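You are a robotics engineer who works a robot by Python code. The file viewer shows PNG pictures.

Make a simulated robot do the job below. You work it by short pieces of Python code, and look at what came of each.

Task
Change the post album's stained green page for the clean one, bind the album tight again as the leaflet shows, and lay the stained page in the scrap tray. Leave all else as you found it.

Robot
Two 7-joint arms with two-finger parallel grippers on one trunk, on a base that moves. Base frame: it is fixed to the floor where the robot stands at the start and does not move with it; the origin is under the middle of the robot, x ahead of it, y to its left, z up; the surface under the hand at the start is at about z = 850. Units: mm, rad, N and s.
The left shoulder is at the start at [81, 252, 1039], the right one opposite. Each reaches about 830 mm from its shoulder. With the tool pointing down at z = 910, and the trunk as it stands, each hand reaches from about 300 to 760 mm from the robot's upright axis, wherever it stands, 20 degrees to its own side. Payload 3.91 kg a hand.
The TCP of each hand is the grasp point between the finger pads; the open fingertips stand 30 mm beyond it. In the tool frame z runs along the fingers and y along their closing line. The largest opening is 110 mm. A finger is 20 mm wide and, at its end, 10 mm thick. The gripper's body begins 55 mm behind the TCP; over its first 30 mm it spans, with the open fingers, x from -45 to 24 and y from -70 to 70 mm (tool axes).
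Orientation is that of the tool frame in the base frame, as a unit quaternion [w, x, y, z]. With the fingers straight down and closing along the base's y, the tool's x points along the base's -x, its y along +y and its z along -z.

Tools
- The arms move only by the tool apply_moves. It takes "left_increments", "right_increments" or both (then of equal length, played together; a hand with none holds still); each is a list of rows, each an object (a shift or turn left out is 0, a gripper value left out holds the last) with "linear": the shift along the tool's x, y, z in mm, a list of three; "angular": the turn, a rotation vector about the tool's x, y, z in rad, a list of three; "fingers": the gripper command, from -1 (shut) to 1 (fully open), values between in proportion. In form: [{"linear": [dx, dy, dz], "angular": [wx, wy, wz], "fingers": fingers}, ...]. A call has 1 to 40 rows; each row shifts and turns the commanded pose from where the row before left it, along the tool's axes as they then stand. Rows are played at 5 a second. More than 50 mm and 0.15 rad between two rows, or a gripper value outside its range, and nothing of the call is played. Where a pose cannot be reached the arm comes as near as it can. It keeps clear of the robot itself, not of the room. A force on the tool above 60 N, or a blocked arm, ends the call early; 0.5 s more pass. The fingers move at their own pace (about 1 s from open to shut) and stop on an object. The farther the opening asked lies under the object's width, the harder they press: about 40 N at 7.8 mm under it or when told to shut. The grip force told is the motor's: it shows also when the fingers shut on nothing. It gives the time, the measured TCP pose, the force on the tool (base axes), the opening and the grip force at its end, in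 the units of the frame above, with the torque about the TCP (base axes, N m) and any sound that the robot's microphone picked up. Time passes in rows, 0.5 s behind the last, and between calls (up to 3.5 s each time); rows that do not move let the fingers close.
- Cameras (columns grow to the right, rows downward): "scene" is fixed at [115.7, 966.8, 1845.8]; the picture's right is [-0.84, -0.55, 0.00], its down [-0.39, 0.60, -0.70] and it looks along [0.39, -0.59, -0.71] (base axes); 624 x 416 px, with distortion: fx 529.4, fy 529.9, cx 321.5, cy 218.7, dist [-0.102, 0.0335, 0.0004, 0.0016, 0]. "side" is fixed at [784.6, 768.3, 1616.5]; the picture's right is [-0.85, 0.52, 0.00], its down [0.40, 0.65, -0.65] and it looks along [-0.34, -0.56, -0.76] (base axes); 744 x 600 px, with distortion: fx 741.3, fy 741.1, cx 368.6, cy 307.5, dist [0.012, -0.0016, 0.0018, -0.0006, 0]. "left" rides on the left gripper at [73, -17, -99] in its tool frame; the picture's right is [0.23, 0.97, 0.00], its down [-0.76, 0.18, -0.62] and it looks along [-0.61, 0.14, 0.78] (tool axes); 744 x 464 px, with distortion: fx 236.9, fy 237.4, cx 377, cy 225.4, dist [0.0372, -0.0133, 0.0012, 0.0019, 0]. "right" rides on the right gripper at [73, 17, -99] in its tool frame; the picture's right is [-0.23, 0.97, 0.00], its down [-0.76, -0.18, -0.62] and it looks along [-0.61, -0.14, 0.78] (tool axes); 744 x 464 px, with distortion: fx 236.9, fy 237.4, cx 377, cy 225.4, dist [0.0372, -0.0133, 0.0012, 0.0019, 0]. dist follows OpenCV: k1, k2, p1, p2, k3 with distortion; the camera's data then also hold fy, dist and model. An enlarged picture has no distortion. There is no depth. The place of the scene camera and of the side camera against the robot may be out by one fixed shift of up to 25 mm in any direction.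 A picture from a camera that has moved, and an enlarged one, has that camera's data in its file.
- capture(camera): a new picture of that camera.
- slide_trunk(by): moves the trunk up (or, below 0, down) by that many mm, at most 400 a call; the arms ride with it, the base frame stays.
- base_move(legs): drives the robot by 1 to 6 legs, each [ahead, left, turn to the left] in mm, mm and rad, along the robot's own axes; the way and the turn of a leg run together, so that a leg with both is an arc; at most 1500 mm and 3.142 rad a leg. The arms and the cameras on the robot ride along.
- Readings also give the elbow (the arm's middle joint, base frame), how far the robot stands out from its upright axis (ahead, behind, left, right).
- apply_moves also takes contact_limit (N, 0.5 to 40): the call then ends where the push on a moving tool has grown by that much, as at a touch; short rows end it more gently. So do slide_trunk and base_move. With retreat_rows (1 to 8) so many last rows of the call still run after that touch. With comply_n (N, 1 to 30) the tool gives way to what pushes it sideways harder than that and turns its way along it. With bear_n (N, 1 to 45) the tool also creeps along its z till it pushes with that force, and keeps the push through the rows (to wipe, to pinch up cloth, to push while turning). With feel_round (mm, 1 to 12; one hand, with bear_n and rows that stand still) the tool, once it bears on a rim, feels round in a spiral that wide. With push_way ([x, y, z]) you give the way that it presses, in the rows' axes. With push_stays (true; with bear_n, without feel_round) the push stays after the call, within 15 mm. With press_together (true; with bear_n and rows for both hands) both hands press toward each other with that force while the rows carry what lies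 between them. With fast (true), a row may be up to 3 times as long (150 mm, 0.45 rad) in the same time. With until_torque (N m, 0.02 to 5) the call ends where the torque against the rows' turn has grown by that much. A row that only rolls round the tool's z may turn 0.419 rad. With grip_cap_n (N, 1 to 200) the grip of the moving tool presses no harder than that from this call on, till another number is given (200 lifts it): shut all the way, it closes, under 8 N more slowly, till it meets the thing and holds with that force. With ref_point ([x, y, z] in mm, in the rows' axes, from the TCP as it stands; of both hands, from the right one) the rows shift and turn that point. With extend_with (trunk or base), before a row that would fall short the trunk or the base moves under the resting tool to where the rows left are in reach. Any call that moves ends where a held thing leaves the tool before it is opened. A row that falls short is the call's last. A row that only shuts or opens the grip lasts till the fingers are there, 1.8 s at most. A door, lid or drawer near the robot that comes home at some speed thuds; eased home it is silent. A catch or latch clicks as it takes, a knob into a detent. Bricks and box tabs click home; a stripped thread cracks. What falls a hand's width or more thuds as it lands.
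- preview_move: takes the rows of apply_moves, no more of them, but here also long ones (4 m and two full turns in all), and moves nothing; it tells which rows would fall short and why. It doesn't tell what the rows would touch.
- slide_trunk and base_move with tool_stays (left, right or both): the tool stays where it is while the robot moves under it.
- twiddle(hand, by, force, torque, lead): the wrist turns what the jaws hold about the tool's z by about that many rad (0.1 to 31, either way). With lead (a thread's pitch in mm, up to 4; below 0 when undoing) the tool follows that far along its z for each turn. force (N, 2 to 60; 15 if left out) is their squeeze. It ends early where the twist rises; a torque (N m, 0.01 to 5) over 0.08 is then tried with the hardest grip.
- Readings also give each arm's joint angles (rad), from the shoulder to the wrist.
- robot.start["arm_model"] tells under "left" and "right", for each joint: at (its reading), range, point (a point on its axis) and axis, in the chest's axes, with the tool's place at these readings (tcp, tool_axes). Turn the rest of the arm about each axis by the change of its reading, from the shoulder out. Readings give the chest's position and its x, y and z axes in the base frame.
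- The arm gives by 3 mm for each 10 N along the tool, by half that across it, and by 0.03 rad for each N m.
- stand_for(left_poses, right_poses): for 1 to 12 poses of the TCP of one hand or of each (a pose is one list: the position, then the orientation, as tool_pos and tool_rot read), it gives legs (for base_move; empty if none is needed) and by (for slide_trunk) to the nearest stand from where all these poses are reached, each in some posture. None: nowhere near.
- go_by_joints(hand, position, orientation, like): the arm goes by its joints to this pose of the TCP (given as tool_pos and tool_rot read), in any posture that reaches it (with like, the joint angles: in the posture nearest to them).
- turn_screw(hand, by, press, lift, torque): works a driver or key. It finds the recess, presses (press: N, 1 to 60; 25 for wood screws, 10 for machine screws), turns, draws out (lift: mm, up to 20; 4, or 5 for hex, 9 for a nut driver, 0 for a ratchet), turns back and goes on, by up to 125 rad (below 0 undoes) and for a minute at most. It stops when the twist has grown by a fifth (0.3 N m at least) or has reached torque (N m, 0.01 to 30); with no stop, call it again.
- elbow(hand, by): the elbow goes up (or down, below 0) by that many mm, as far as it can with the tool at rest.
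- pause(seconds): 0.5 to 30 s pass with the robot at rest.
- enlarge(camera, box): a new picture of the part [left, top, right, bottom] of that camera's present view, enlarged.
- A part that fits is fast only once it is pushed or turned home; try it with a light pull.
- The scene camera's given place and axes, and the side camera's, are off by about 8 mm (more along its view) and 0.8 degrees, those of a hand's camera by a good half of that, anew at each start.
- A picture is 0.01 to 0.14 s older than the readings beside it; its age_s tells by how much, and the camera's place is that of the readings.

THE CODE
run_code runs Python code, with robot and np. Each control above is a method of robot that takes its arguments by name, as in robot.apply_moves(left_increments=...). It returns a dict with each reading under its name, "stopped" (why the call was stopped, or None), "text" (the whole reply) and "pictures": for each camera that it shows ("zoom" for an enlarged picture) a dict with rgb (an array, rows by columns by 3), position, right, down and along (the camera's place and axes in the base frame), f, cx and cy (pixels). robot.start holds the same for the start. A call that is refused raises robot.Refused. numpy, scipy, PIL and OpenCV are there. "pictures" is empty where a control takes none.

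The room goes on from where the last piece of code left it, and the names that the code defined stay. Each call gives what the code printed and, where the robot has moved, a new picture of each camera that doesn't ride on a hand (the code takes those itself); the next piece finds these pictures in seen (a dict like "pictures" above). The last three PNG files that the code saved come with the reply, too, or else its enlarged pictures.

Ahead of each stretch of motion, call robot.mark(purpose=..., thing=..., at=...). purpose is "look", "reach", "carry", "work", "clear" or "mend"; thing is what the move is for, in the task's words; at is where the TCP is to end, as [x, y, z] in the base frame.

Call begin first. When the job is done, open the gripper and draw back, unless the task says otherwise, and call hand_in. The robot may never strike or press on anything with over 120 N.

Request:
begin()

```text
The code runs in /workdir/runs/start0.
time: 0.0
left_tool_pos: [297.5, 412.7, 1122.4]
left_tool_rot: [0.0, 0.001, 1.0, 0.0]
left_contact_force: [-0.5, -0.2, -0.4]
left_ft_torque: [-0.03, -0.02, 0.04]
left_finger_gap: 109.9
left_grip_force: 0.0
left_joint angles: [1.025, 2.1, 0.171, 2.051, 2.327, -1.852, 0.517]
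left_elbow: [39.0, 538.4, 1206.8]
right_tool_pos: [432.0, 17.7, 1120.6]
right_tool_rot: [0.001, 0.0, 1.0, 0.0]
right_contact_force: [0.2, 0.4, 0.5]
right_ft_torque: [0.03, -0.01, -0.03]
right_finger_gap: 109.9
right_grip_force: 0.0
right_joint angles: [2.529, 0.089, -1.182, 1.449, 1.923, -2.011, 1.513]
right_elbow: [387.3, -254.8, 1170.7]
trunk travel left (down, up): [-300.0, 214.0]
robot x, y, heading: [0.6, -2.1, -0.006]
stands out: [483.0, 316.0, 617.0, 324.0]
chest position: [63.8, 1.0, 1050.1]
chest axes: [[0.8328, 0.0, -0.5536], [0.0, 1.0, 0.0], [0.5536, 0.0, 0.8328]]
at 0 s; pictures: scene, side
```

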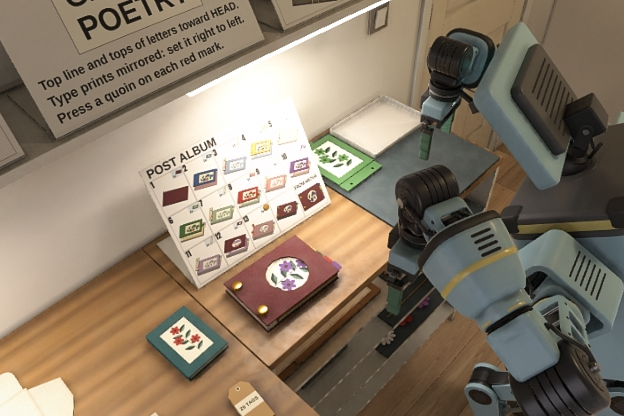

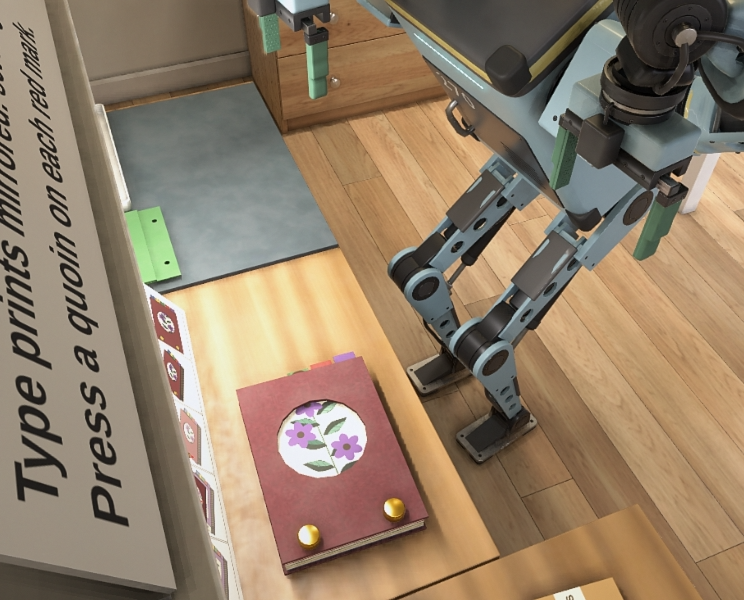

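```python
from PIL import Image
import cv2
def save(p,name):
    Image.fromarray(p['rgb']).save(name)
r=robot.enlarge(camera='scene',box=[130,90,340,300]); p=r['pictures']['zoom']; print(p['rgb'].shape, {k:v for k,v in p.items() if k!='rgb'}); save(p,'a.png')
r=robot.capture(camera='left'); save(r['pictures']['left'],'l.png'); print({k:v for k,v in r['pictures']['left'].items() if k!='rgb'})
r=robot.capture(camera='right'); save(r['pictures']['right'],'r.png')
print(robot.start.keys())
print(robot.start['arm_model'])
```

```text
(414, 624, 3) {'position': array([ 115.7,  966.8, 1845.8]), 'right': array([-0.8358, -0.549 ,  0.    ]), 'down': array([-0.3912,  0.5956, -0.7015]), 'along': array([ 0.3851, -0.5864, -0.7126]), 'f': 1024.8, 'cx': 483.3, 'cy': 254.0, 'age_s': 0.112}
{'position': array([ 222.6,  396.7, 1220.6]), 'right': array([-2.272e-01,  9.739e-01,  3.000e-04]), 'down': array([0.7612, 0.1773, 0.6239]), 'along': array([ 0.6075,  0.1419, -0.7815]), 'f': 236.9, 'cx': 377.0, 'cy': 225.4, 'fy': 237.4, 'dist': array([ 0.0372, -0.0133,  0.0012,  0.0019,  0.    ]), 'model': 'radial', 'age_s': 0.102}
dict_keys(['stopped', 'text', 'time', 'left_tool_pos', 'left_tool_rot', 'left_contact_force', 'left_ft_torque', 'left_finger_gap', 'left_grip_force', 'left_joint angles', 'left_elbow', 'right_tool_pos', 'right_tool_rot', 'right_contact_force', 'right_ft_torque', 'right_finger_gap', 'right_grip_force', 'right_joint angles', 'right_elbow', 'trunk travel left (down, up)', 'robot x, y, heading', 'stands out', 'chest position', 'chest axes', 'pictures', 'arm_model'])
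{'left': {'at': [1.02381, 2.09928, 0.17069, 2.05059, 2.32687, -1.85145, 0.51679], 'range': [[-1.15192, 2.96706], [-0.40143, 2.56563], [-2.56563, 2.56563], [0.03491, 2.51327], [-2.86234, 2.86234], [-2.00713, 2.00713], [-3.00197, 3.00197]], 'point': [[20.0, 182.0, 0.0], [20.0, 252.0, 0.0], [-23.0, 338.2, 26.2], [-111.7, 536.8, 114.8], [-64.5, 512.0, 202.7], [48.8, 412.8, 347.5], [79.3, 412.8, 301.7]], 'axis': [[0.0, -1.0, 0.0], [0.5202, 0.0, 0.8541], [0.4307, -0.8635, -0.2623], [0.8152, 0.497, -0.2976], [-0.5424, 0.4746, -0.6932], [-0.4113, -0.8695, -0.2735], [-0.5536, 0.0, 0.8328]], 'slides': [False, False, False, False, False, False, False], 'tcp': [154.0, 412.8, 189.3], 'tool_axes': [[-0.8328, -0.0002, -0.5536], [-0.0002, 1.0, -0.0001], [0.5536, 0.0, -0.8328]]}, 'right': {'at': [2.52881, 0.08919, -1.18106, 1.44845, 1.92265, -2.0101, 1.51268], 'range': [[-1.15192, 2.96706], [-0.40143, 2.56563], [-2.56563, 2.56563], [0.03491, 2.51327], [-2.86234, 2.86234], [-2.00713, 2.00713], [-3.00197, 3.00197]], 'point': [[20.0, -182.0, 0.0], [20.0, -252.0, 0.0], [77.2, -260.9, 81.4], [202.7, -254.0, 279.8], [201.9, -171.2, 340.6], [161.9, 17.5, 420.7], [192.4, 17.5, 374.9]], 'axis': [[0.0, -1.0, 0.0], [0.8181, 0.0, -0.5751], [0.5728, -0.0892, 0.8148], [-0.7762, -0.3784, 0.5043], [-0.1915, 0.9036, 0.3832], [0.8313, -0.0582, 0.5527], [0.5536, -0.0001, -0.8328]], 'slides': [False, False, False, False, False, False, False], 'tcp': [267.1, 17.5, 262.5], 'tool_axes': [[-0.8328, 0.0001, -0.5536], [0.0001, 1.0, 0.0], [0.5536, -0.0001, -0.8328]]}}
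at 0 s; pictures: a.png, l.png, r.png
```

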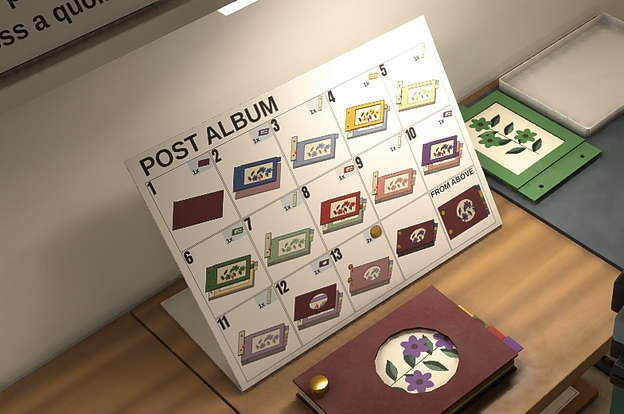

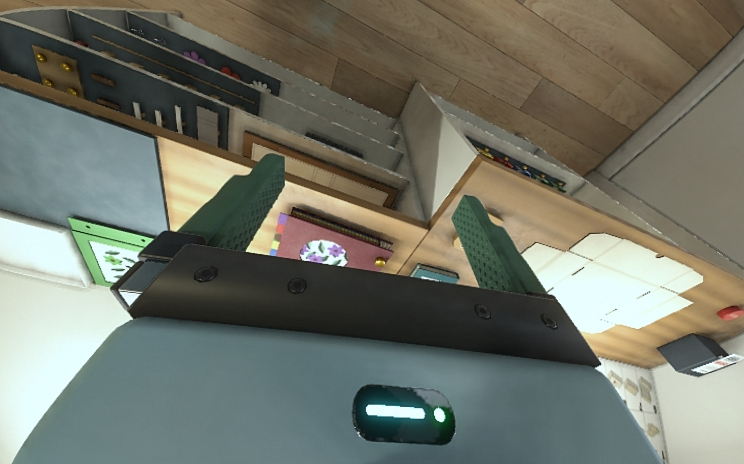

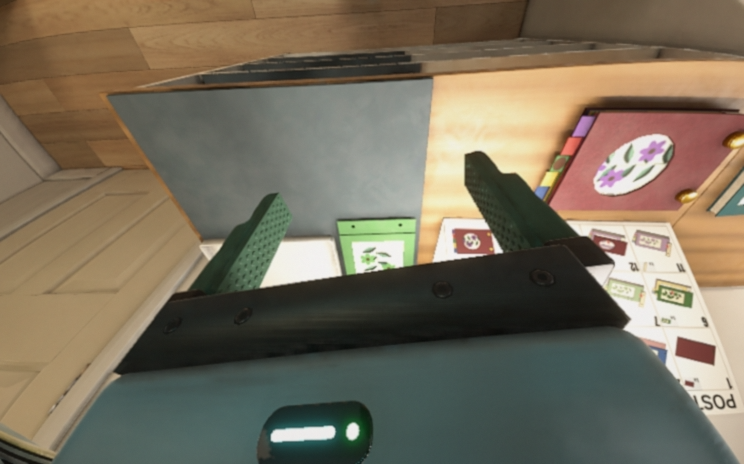

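```python
def zoom(cam,box,name,scale=1):
    r=robot.enlarge(camera=cam,box=box); p=r['pictures']['zoom']
    im=Image.fromarray(p['rgb'])
    if scale!=1: im=im.resize((int(im.width*scale),int(im.height*scale)),Image.LANCZOS)
    im.save(name); return p
zoom('scene',[145,140,250,210],'a.png',2)
zoom('scene',[215,105,320,175],'b.png',2)
zoom('scene',[160,190,265,260],'c.png',2)
```

```text
at 0 s; pictures: a.png, b.png, c.png
```

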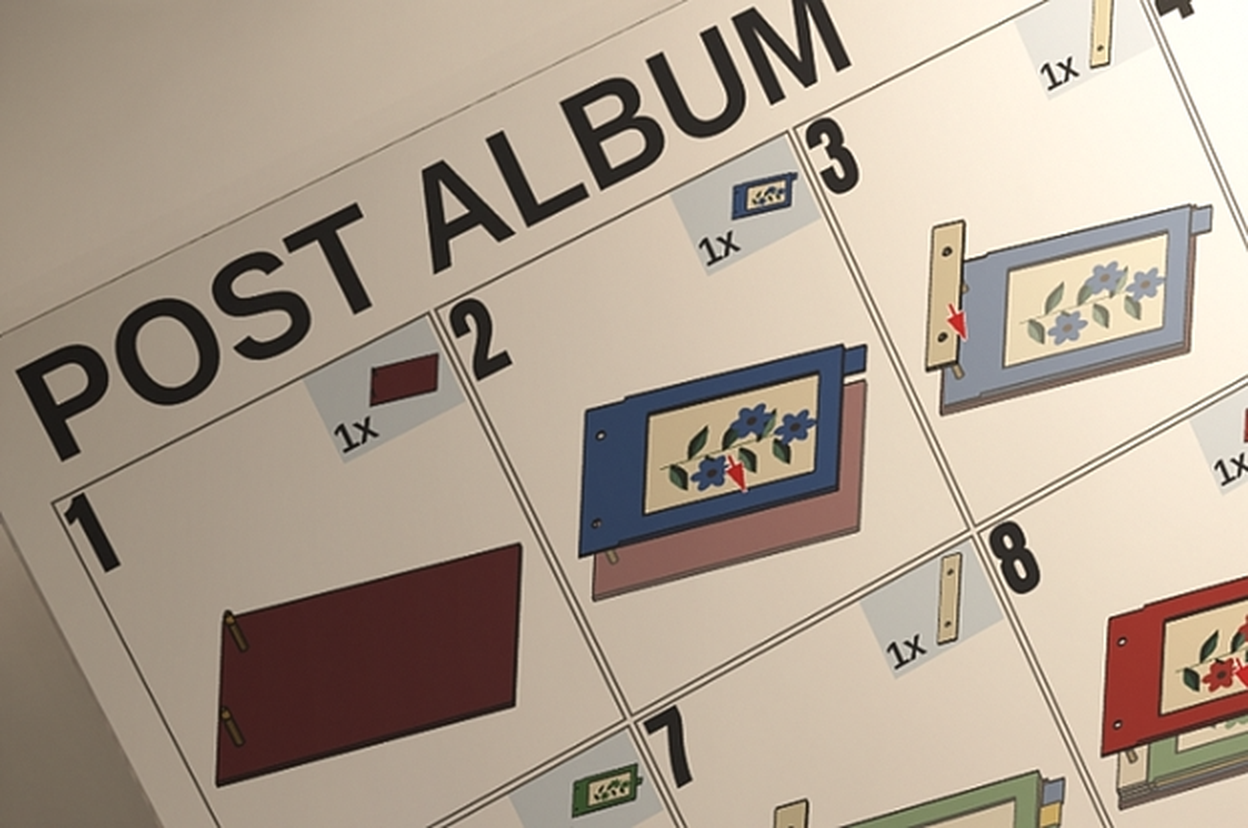

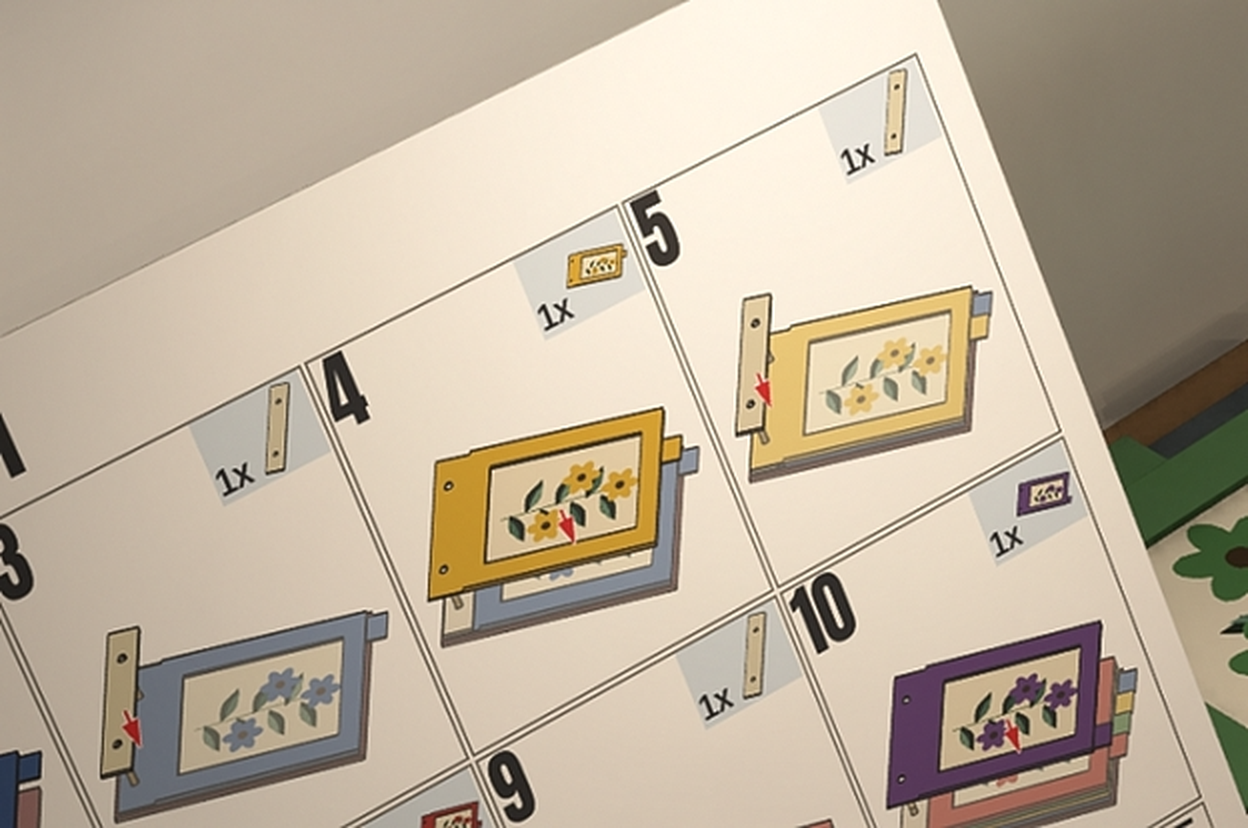

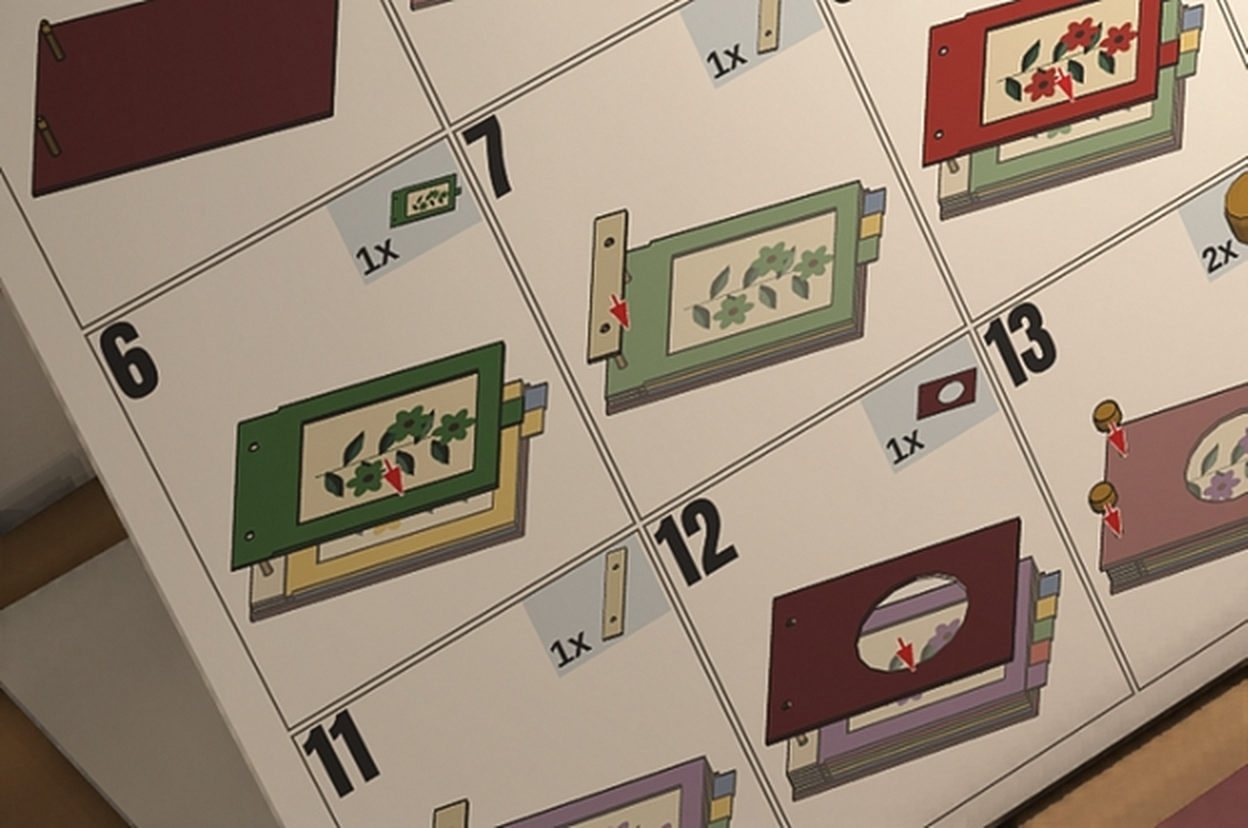

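```python
zoom('scene',[180,220,285,290],'a.png',2)
zoom('scene',[235,150,340,220],'b.png',2)
zoom('scene',[235,180,340,250],'c.png',2)
```

```text
at 0 s; pictures: a.png, b.png, c.png
```

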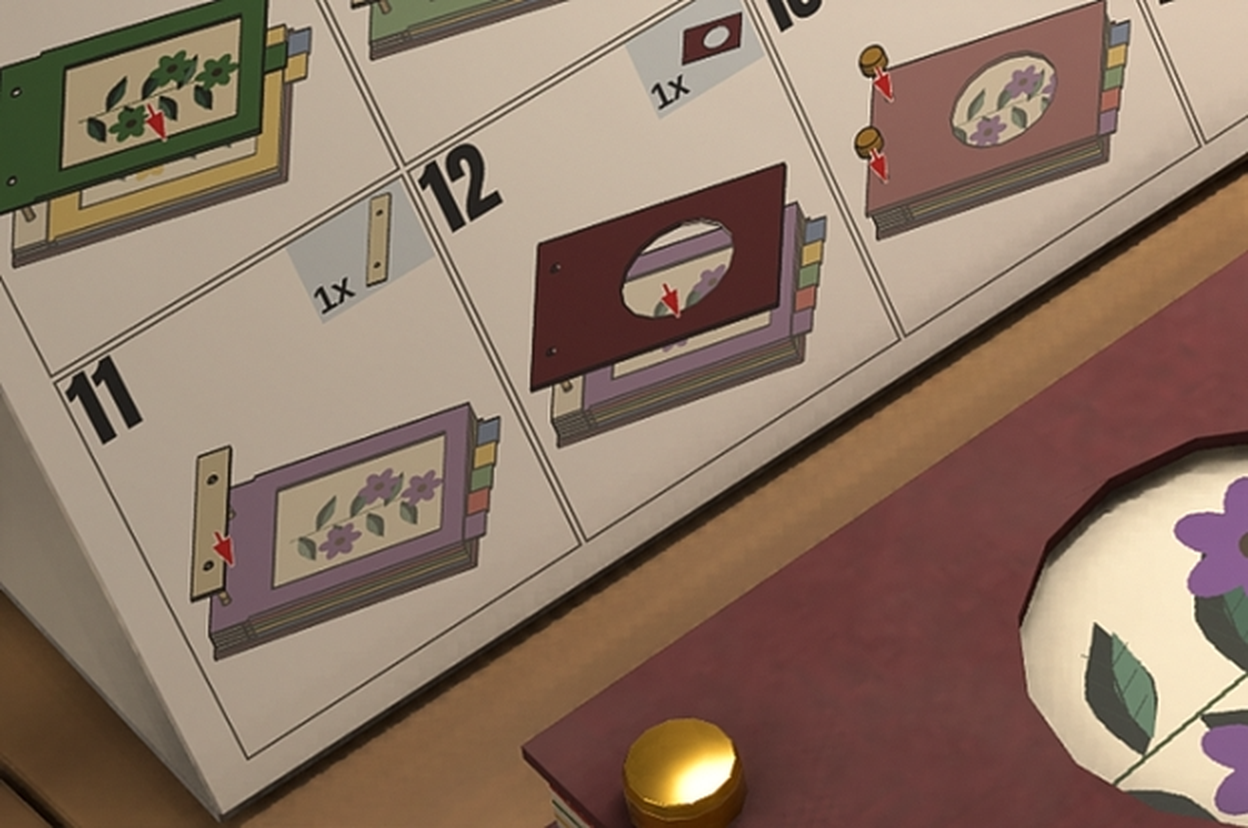

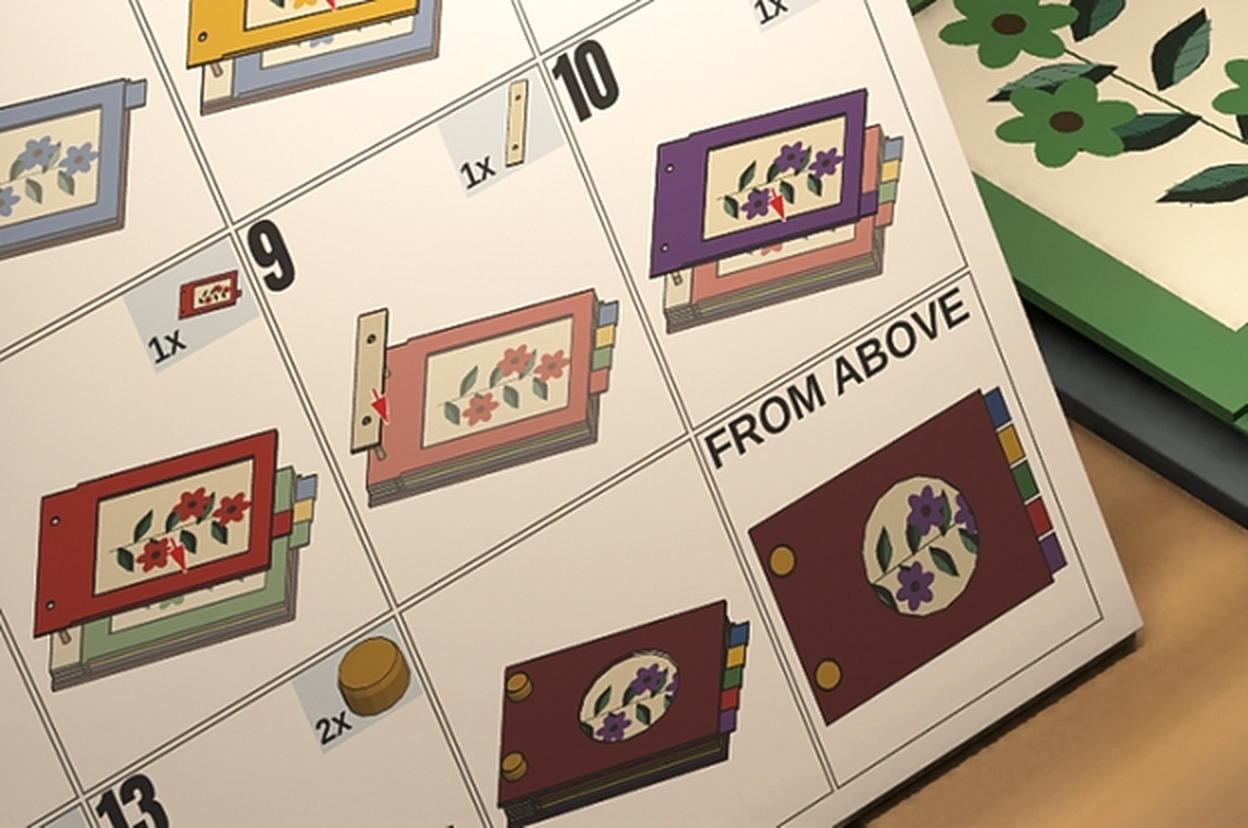

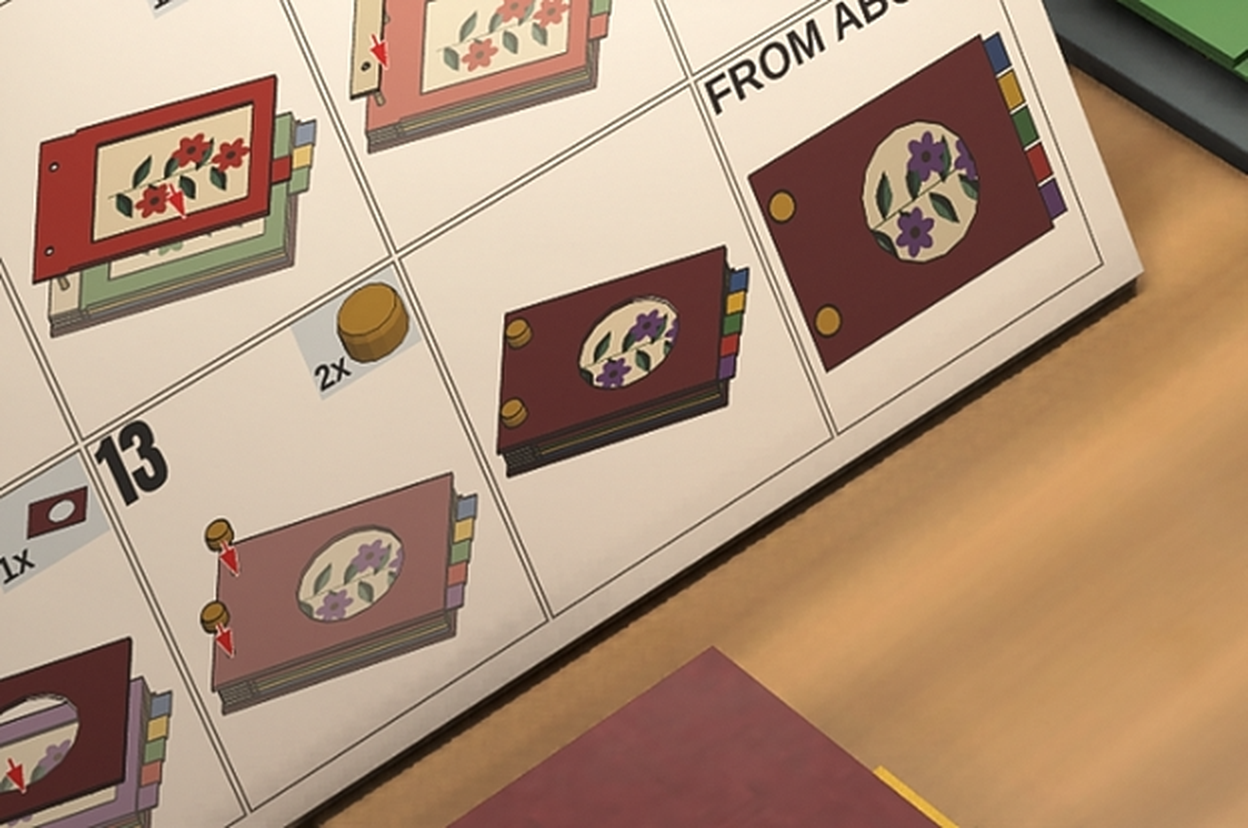

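```python
zoom('scene',[215,225,355,335],'a.png',2)
zoom('side',[220,340,450,590],'b.png',1.5)
zoom('side',[270,480,440,590],'c.png',1.5)
```

```text
at 0 s; pictures: a.png, b.png, c.png
```

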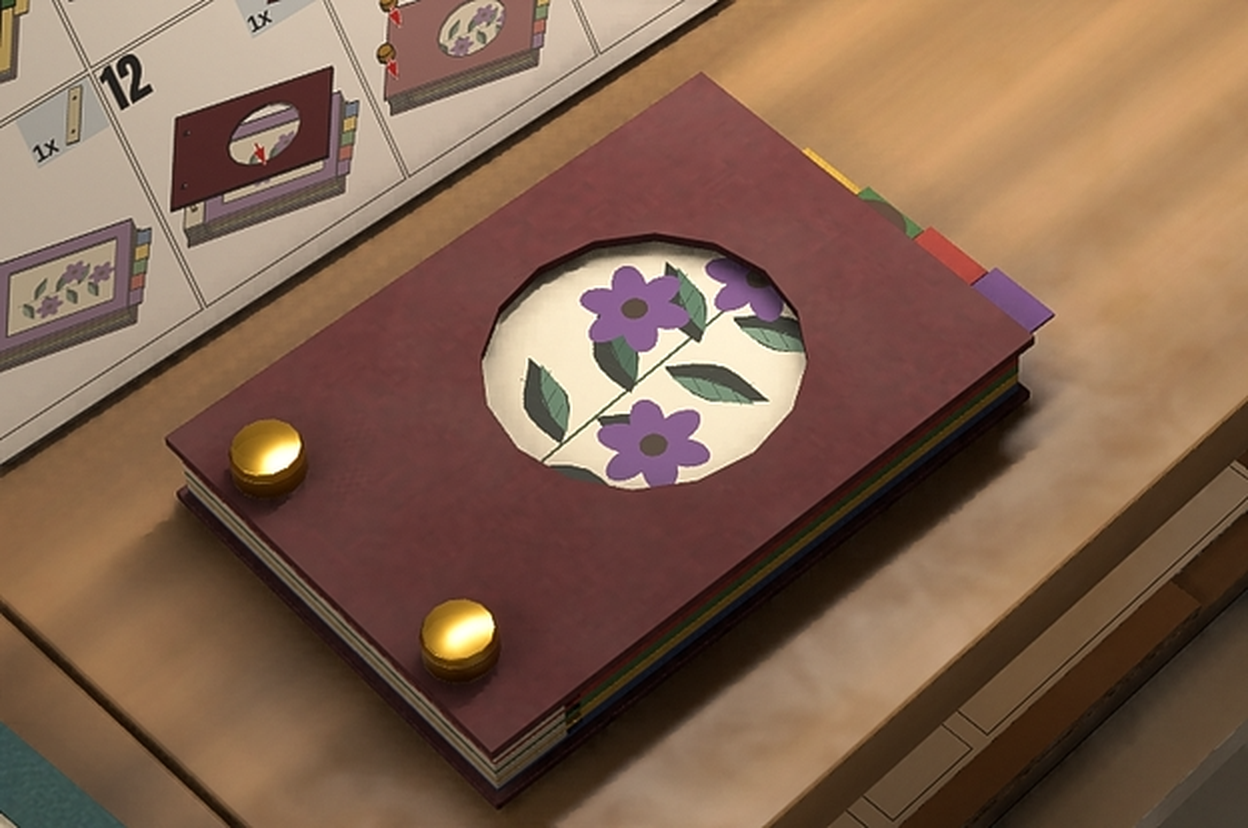

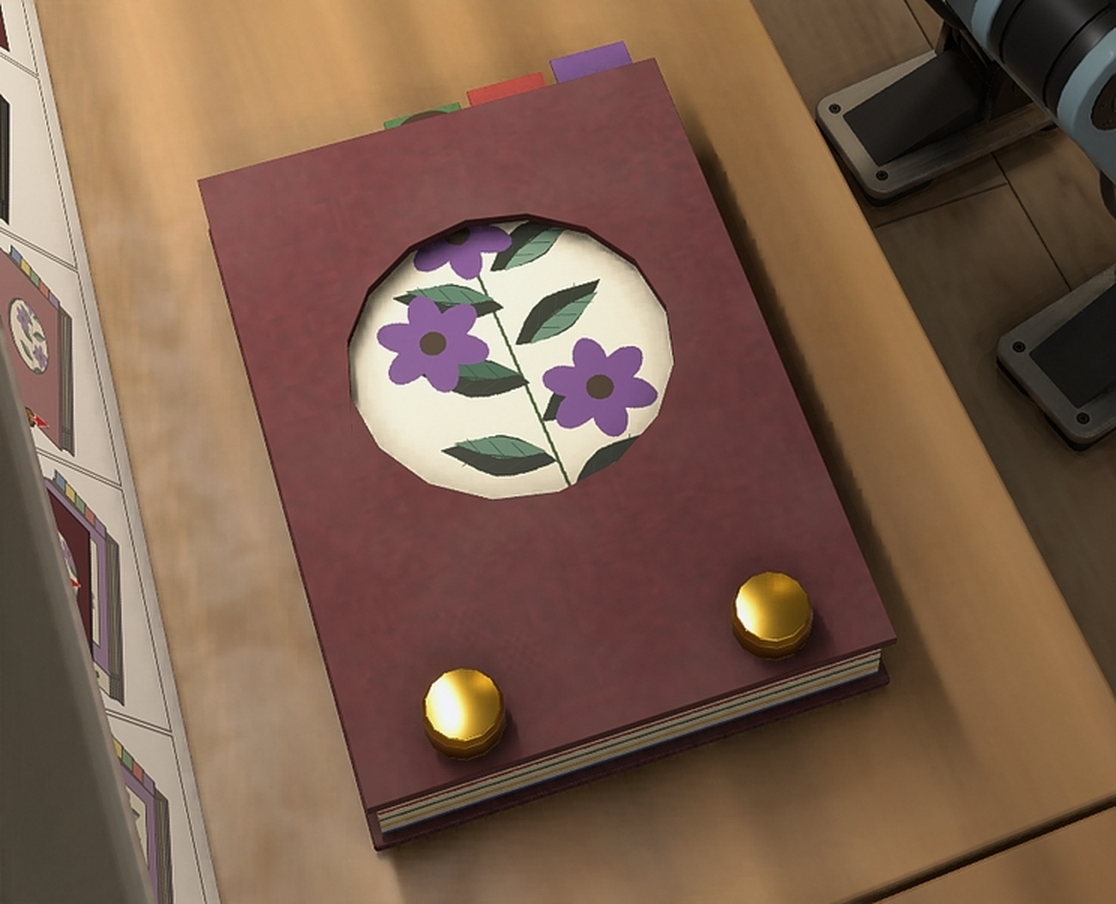

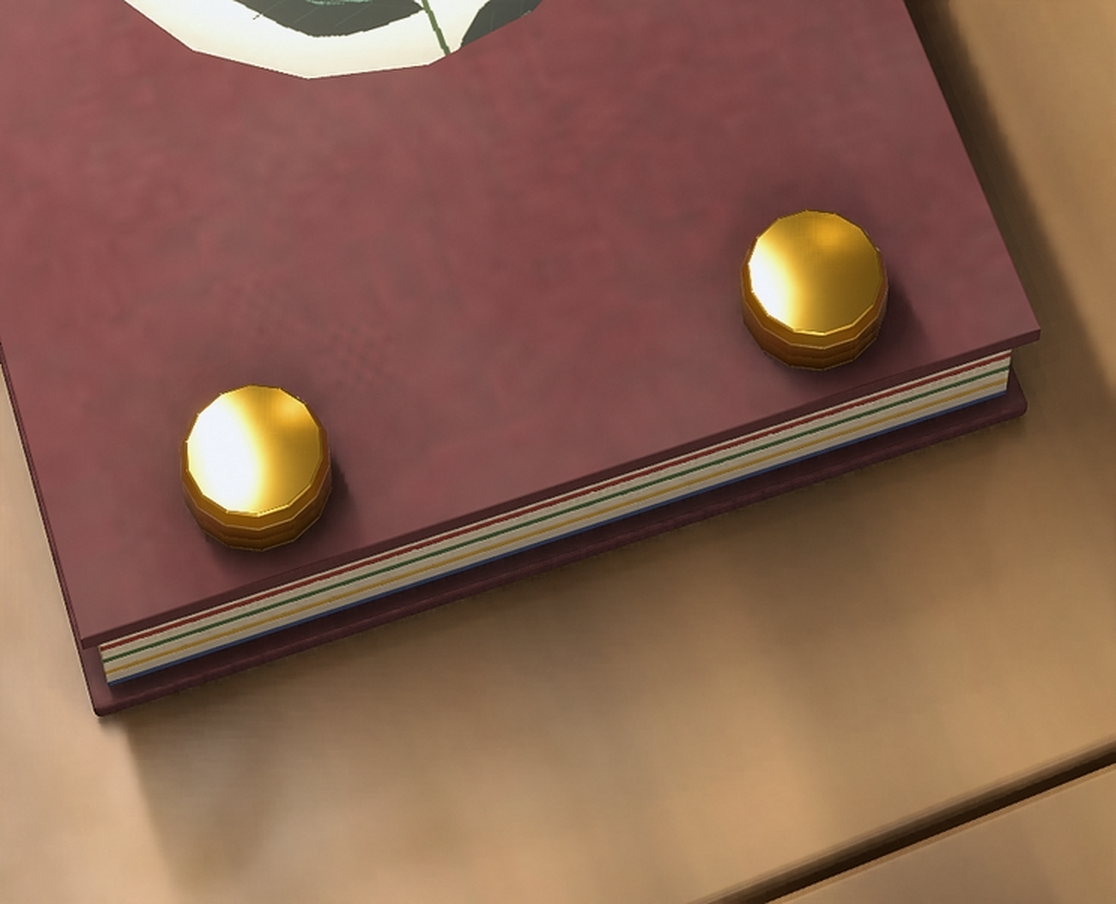

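```python
zoom('scene',[295,85,445,195],'a.png',2)
zoom('side',[80,90,260,300],'b.png',1.5)
zoom('side',[260,330,384,430],'c.png',1.5)
```

```text
at 0 s; pictures: a.png, b.png, c.png
```

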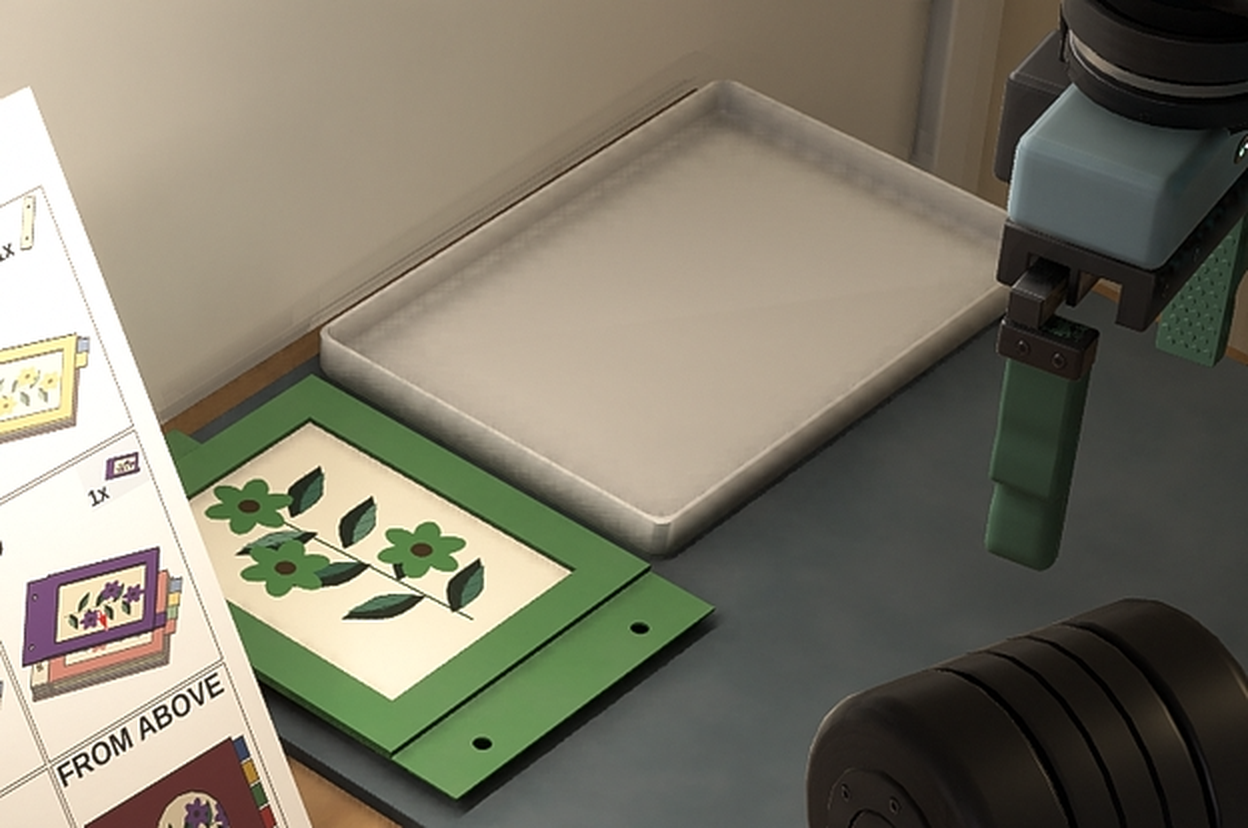

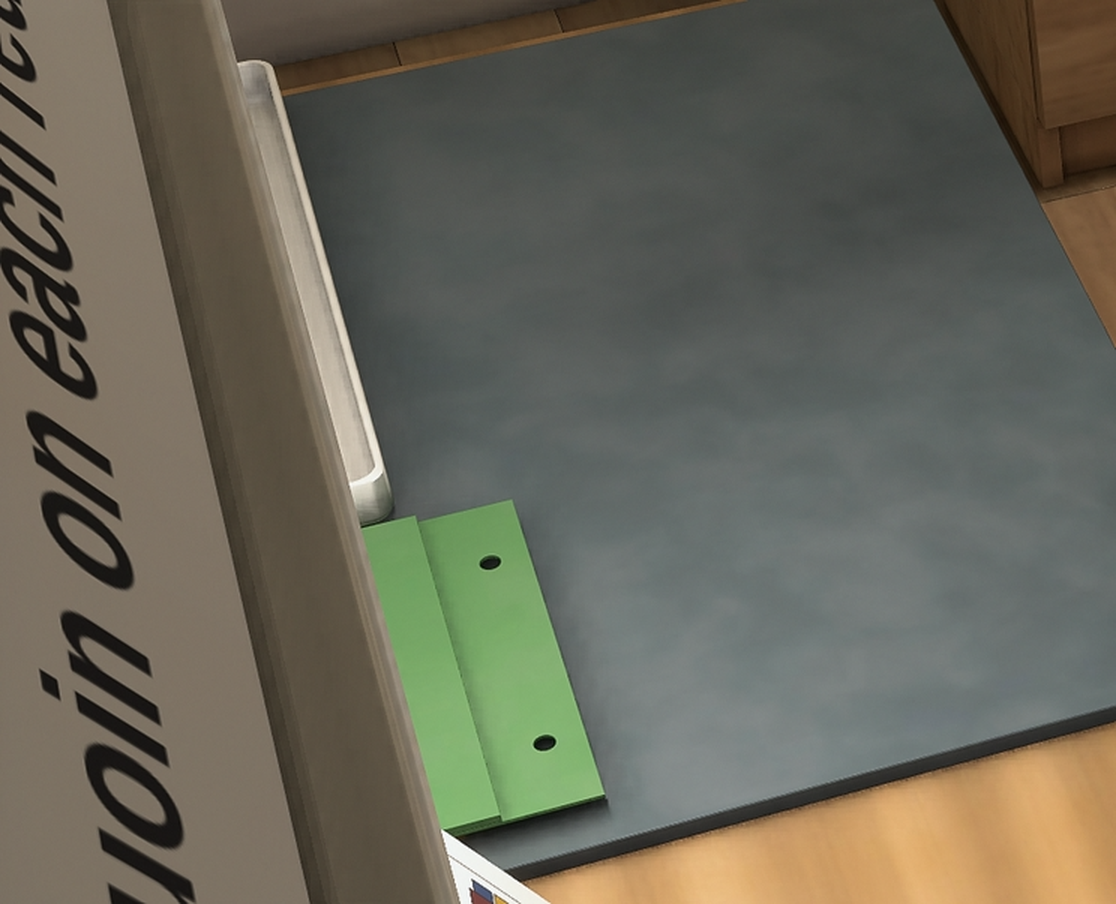

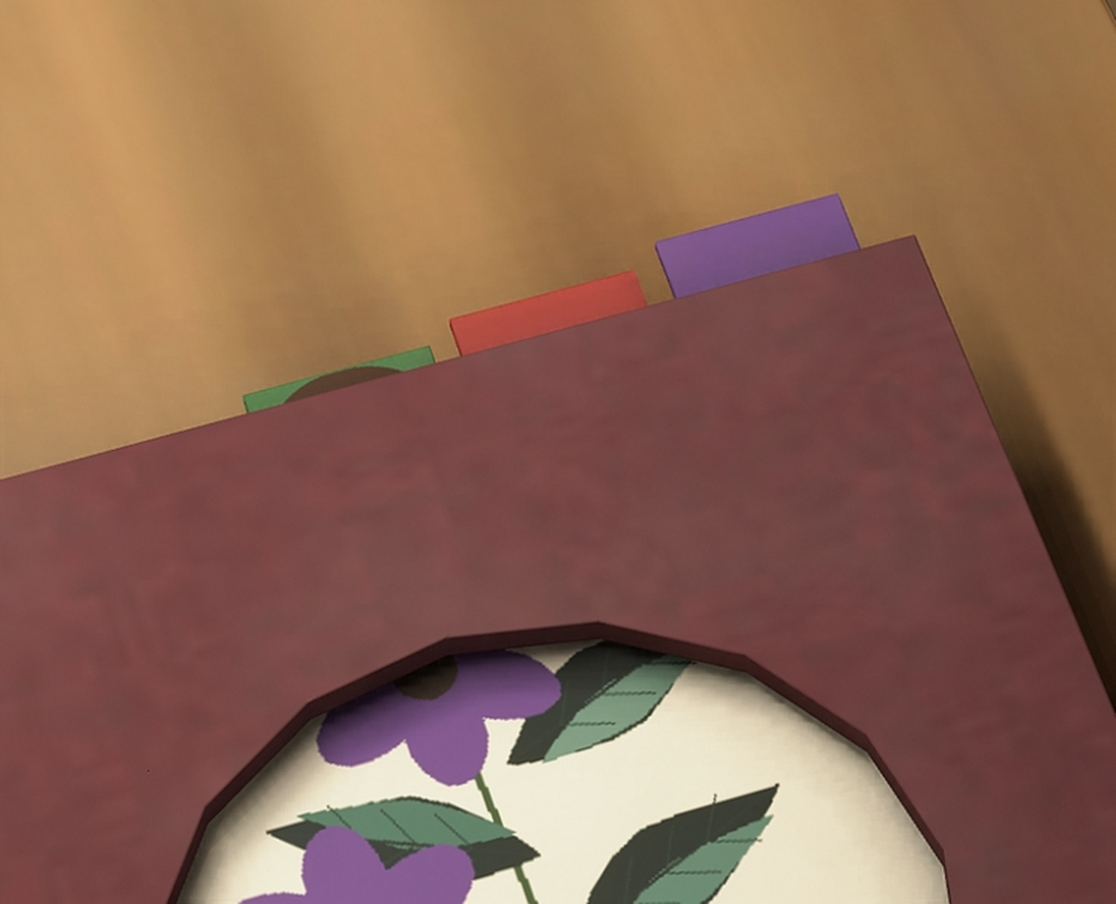

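```python
from scipy.spatial.transform import Rotation as Rot
np.set_printoptions(precision=2,suppress=True,linewidth=160)
def ray(p,u,v,s=1):
    # u,v in saved image scaled by s
    u=(u+0.5)/s-0.5; v=(v+0.5)/s-0.5
    fy=p.get('fy',p['f'])
    if 'dist' in p and p['dist'] is not None:
        K=np.array([[p['f'],0,p['cx']],[0,fy,p['cy']],[0,0,1]])
        x,y=cv2.undistortPointsIter(np.array([[[u,v]]],float),K,np.array(p['dist'],float),None,None,(3,100,1e-10))[0,0]
    else:
        x=(u-p['cx'])/p['f']; y=(v-p['cy'])/fy
    d=x*np.array(p['right'])+y*np.array(p['down'])+np.array(p['along'])
    return np.array(p['position'],float),d/np.linalg.norm(d)
def tri(*rays):
    A=np.zeros((3,3));b=np.zeros(3)
    for o,d in rays:
        M=np.eye(3)-np.outer(d,d);A+=M;b+=M@o
    X=np.linalg.solve(A,b)
    return X,[round(float(np.linalg.norm(np.cross(X-o,d))),1) for o,d in rays]
def onz(r,z):
    o,d=r; return o+d*(z-o[2])/d[2]
def proj(p,X,s=1):
    X=np.atleast_2d(np.array(X,float))-np.array(p['position'])
    c=np.stack([X@np.array(p['right']),X@np.array(p['down']),X@np.array(p['along'])],1)
    K=np.array([[p['f'],0,p['cx']],[0,p.get('fy',p['f']),p['cy']],[0,0,1]])
    d=np.array(p['dist'],float) if p.get('dist') is not None else np.zeros(5)
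    uv=cv2.projectPoints(c,np.zeros(3),np.zeros(3),K,d)[0][:,0]
    return (uv+0.5)*s-0.5
A=zoom('scene',[215,225,355,335],'t.png',2)
B=zoom('side',[220,340,450,590],'t.png',1.5)
pts={'c_far_sp':((166,440),(367,811)),'c_near_sp':((492,755),(897,639)),'c_near_tab':((1034,340),(655,58)),'c_far_tab':((701,71),(198,181)),
'capfar':((267,447),(464,705)),'capnear':((458,628),(772,605)),'fl1':((633,308),(433,343)),'fl2':((654,444),(600,386)),'tabp':((1054,316),(624,41)),'tabp2':((995,268),(550,60)),'bot_near':((498,808),(889,683))}
for k,(a,b) in pts.items(): print(k,tri(ray(A,*a,2),ray(B,*b,1.5)))
A2=zoom('scene',[295,85,445,195],'t.png',2)
B2=zoom('side',[80,90,260,300],'t.png',1.5)
pts={'h1':((483,743),(544,742)),'h2':((640,627),(490,562)),'c1':((457,797),(605,797)),'c2':((715,608),(512,500)),'f1':((391,752),(499,819)),'f2':((650,566),(415,516))}
for k,(a,b) in pts.items(): print(k,tri(ray(A2,*a,2),ray(B2,*b,1.5)))
import os; os.remove('t.png')
```

```text
c_far_sp (array([706.28, 474.45, 886.99]), [0.6, 0.6])
c_near_sp (array([553.92, 510.38, 889.97]), [0.4, 0.4])
c_near_tab (array([505.59, 296.71, 889.44]), [0.8, 0.8])
c_far_tab (array([658.06, 260.63, 888.55]), [0.2, 0.2])
capfar (array([670.97, 466.99, 900.48]), [0.7, 0.7])
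capnear (array([582.37, 487.72, 902.35]), [0.4, 0.4])
fl1 (array([620.14, 351.37, 883.29]), [0.2, 0.2])
fl2 (array([583.2 , 391.62, 883.45]), [0.1, 0.1])
tabp (array([508.23, 280.38, 882.58]), [0.7, 0.7])
tabp2 (array([534.  , 274.41, 883.02]), [0.6, 0.6])
bot_near (array([554.66, 510.23, 861.47]), [0.6, 0.6])
h1 (array([647.02,   6.08, 873.96]), [1.6, 1.6])
h2 (array([631.08, -84.  , 874.31]), [1.7, 1.7])
c1 (array([639.36,  37.87, 873.78]), [0.6, 0.6])
c2 (array([ 612.96, -110.77,  873.6 ]), [1.8, 1.8])
f1 (array([671.94,  31.13, 875.17]), [0.9, 0.9])
f2 (array([ 645.15, -116.81,  876.23]), [2.1, 2.1])
at 0 s; pictures: 018_zoom.png, 019_zoom.png, 020_zoom.png
```

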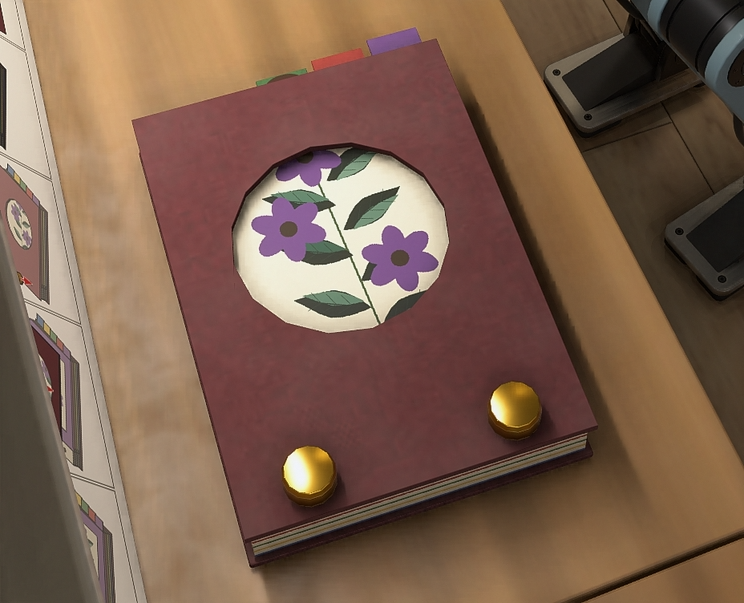

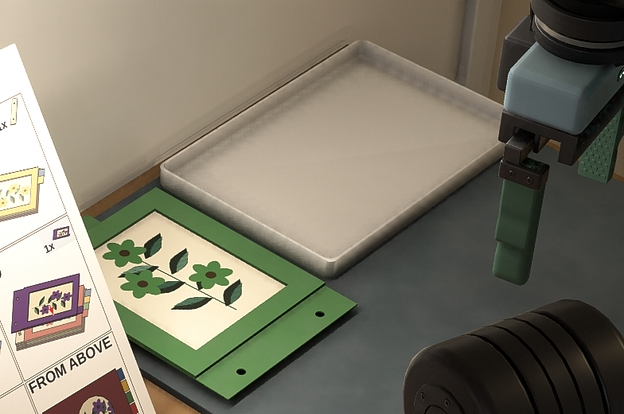

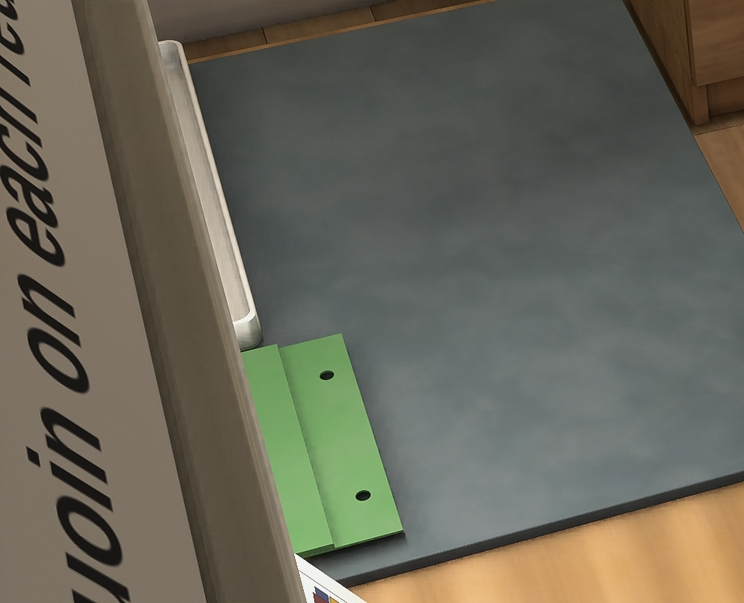

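```python
L1=zoom('left',[262,190,402,278],'a.png',2)
R1=zoom('right',[520,95,720,220],'b.png',2)
R2=zoom('right',[310,200,434,278],'c.png',2)
```

```text
at 0 s; pictures: a.png, b.png, c.png
```

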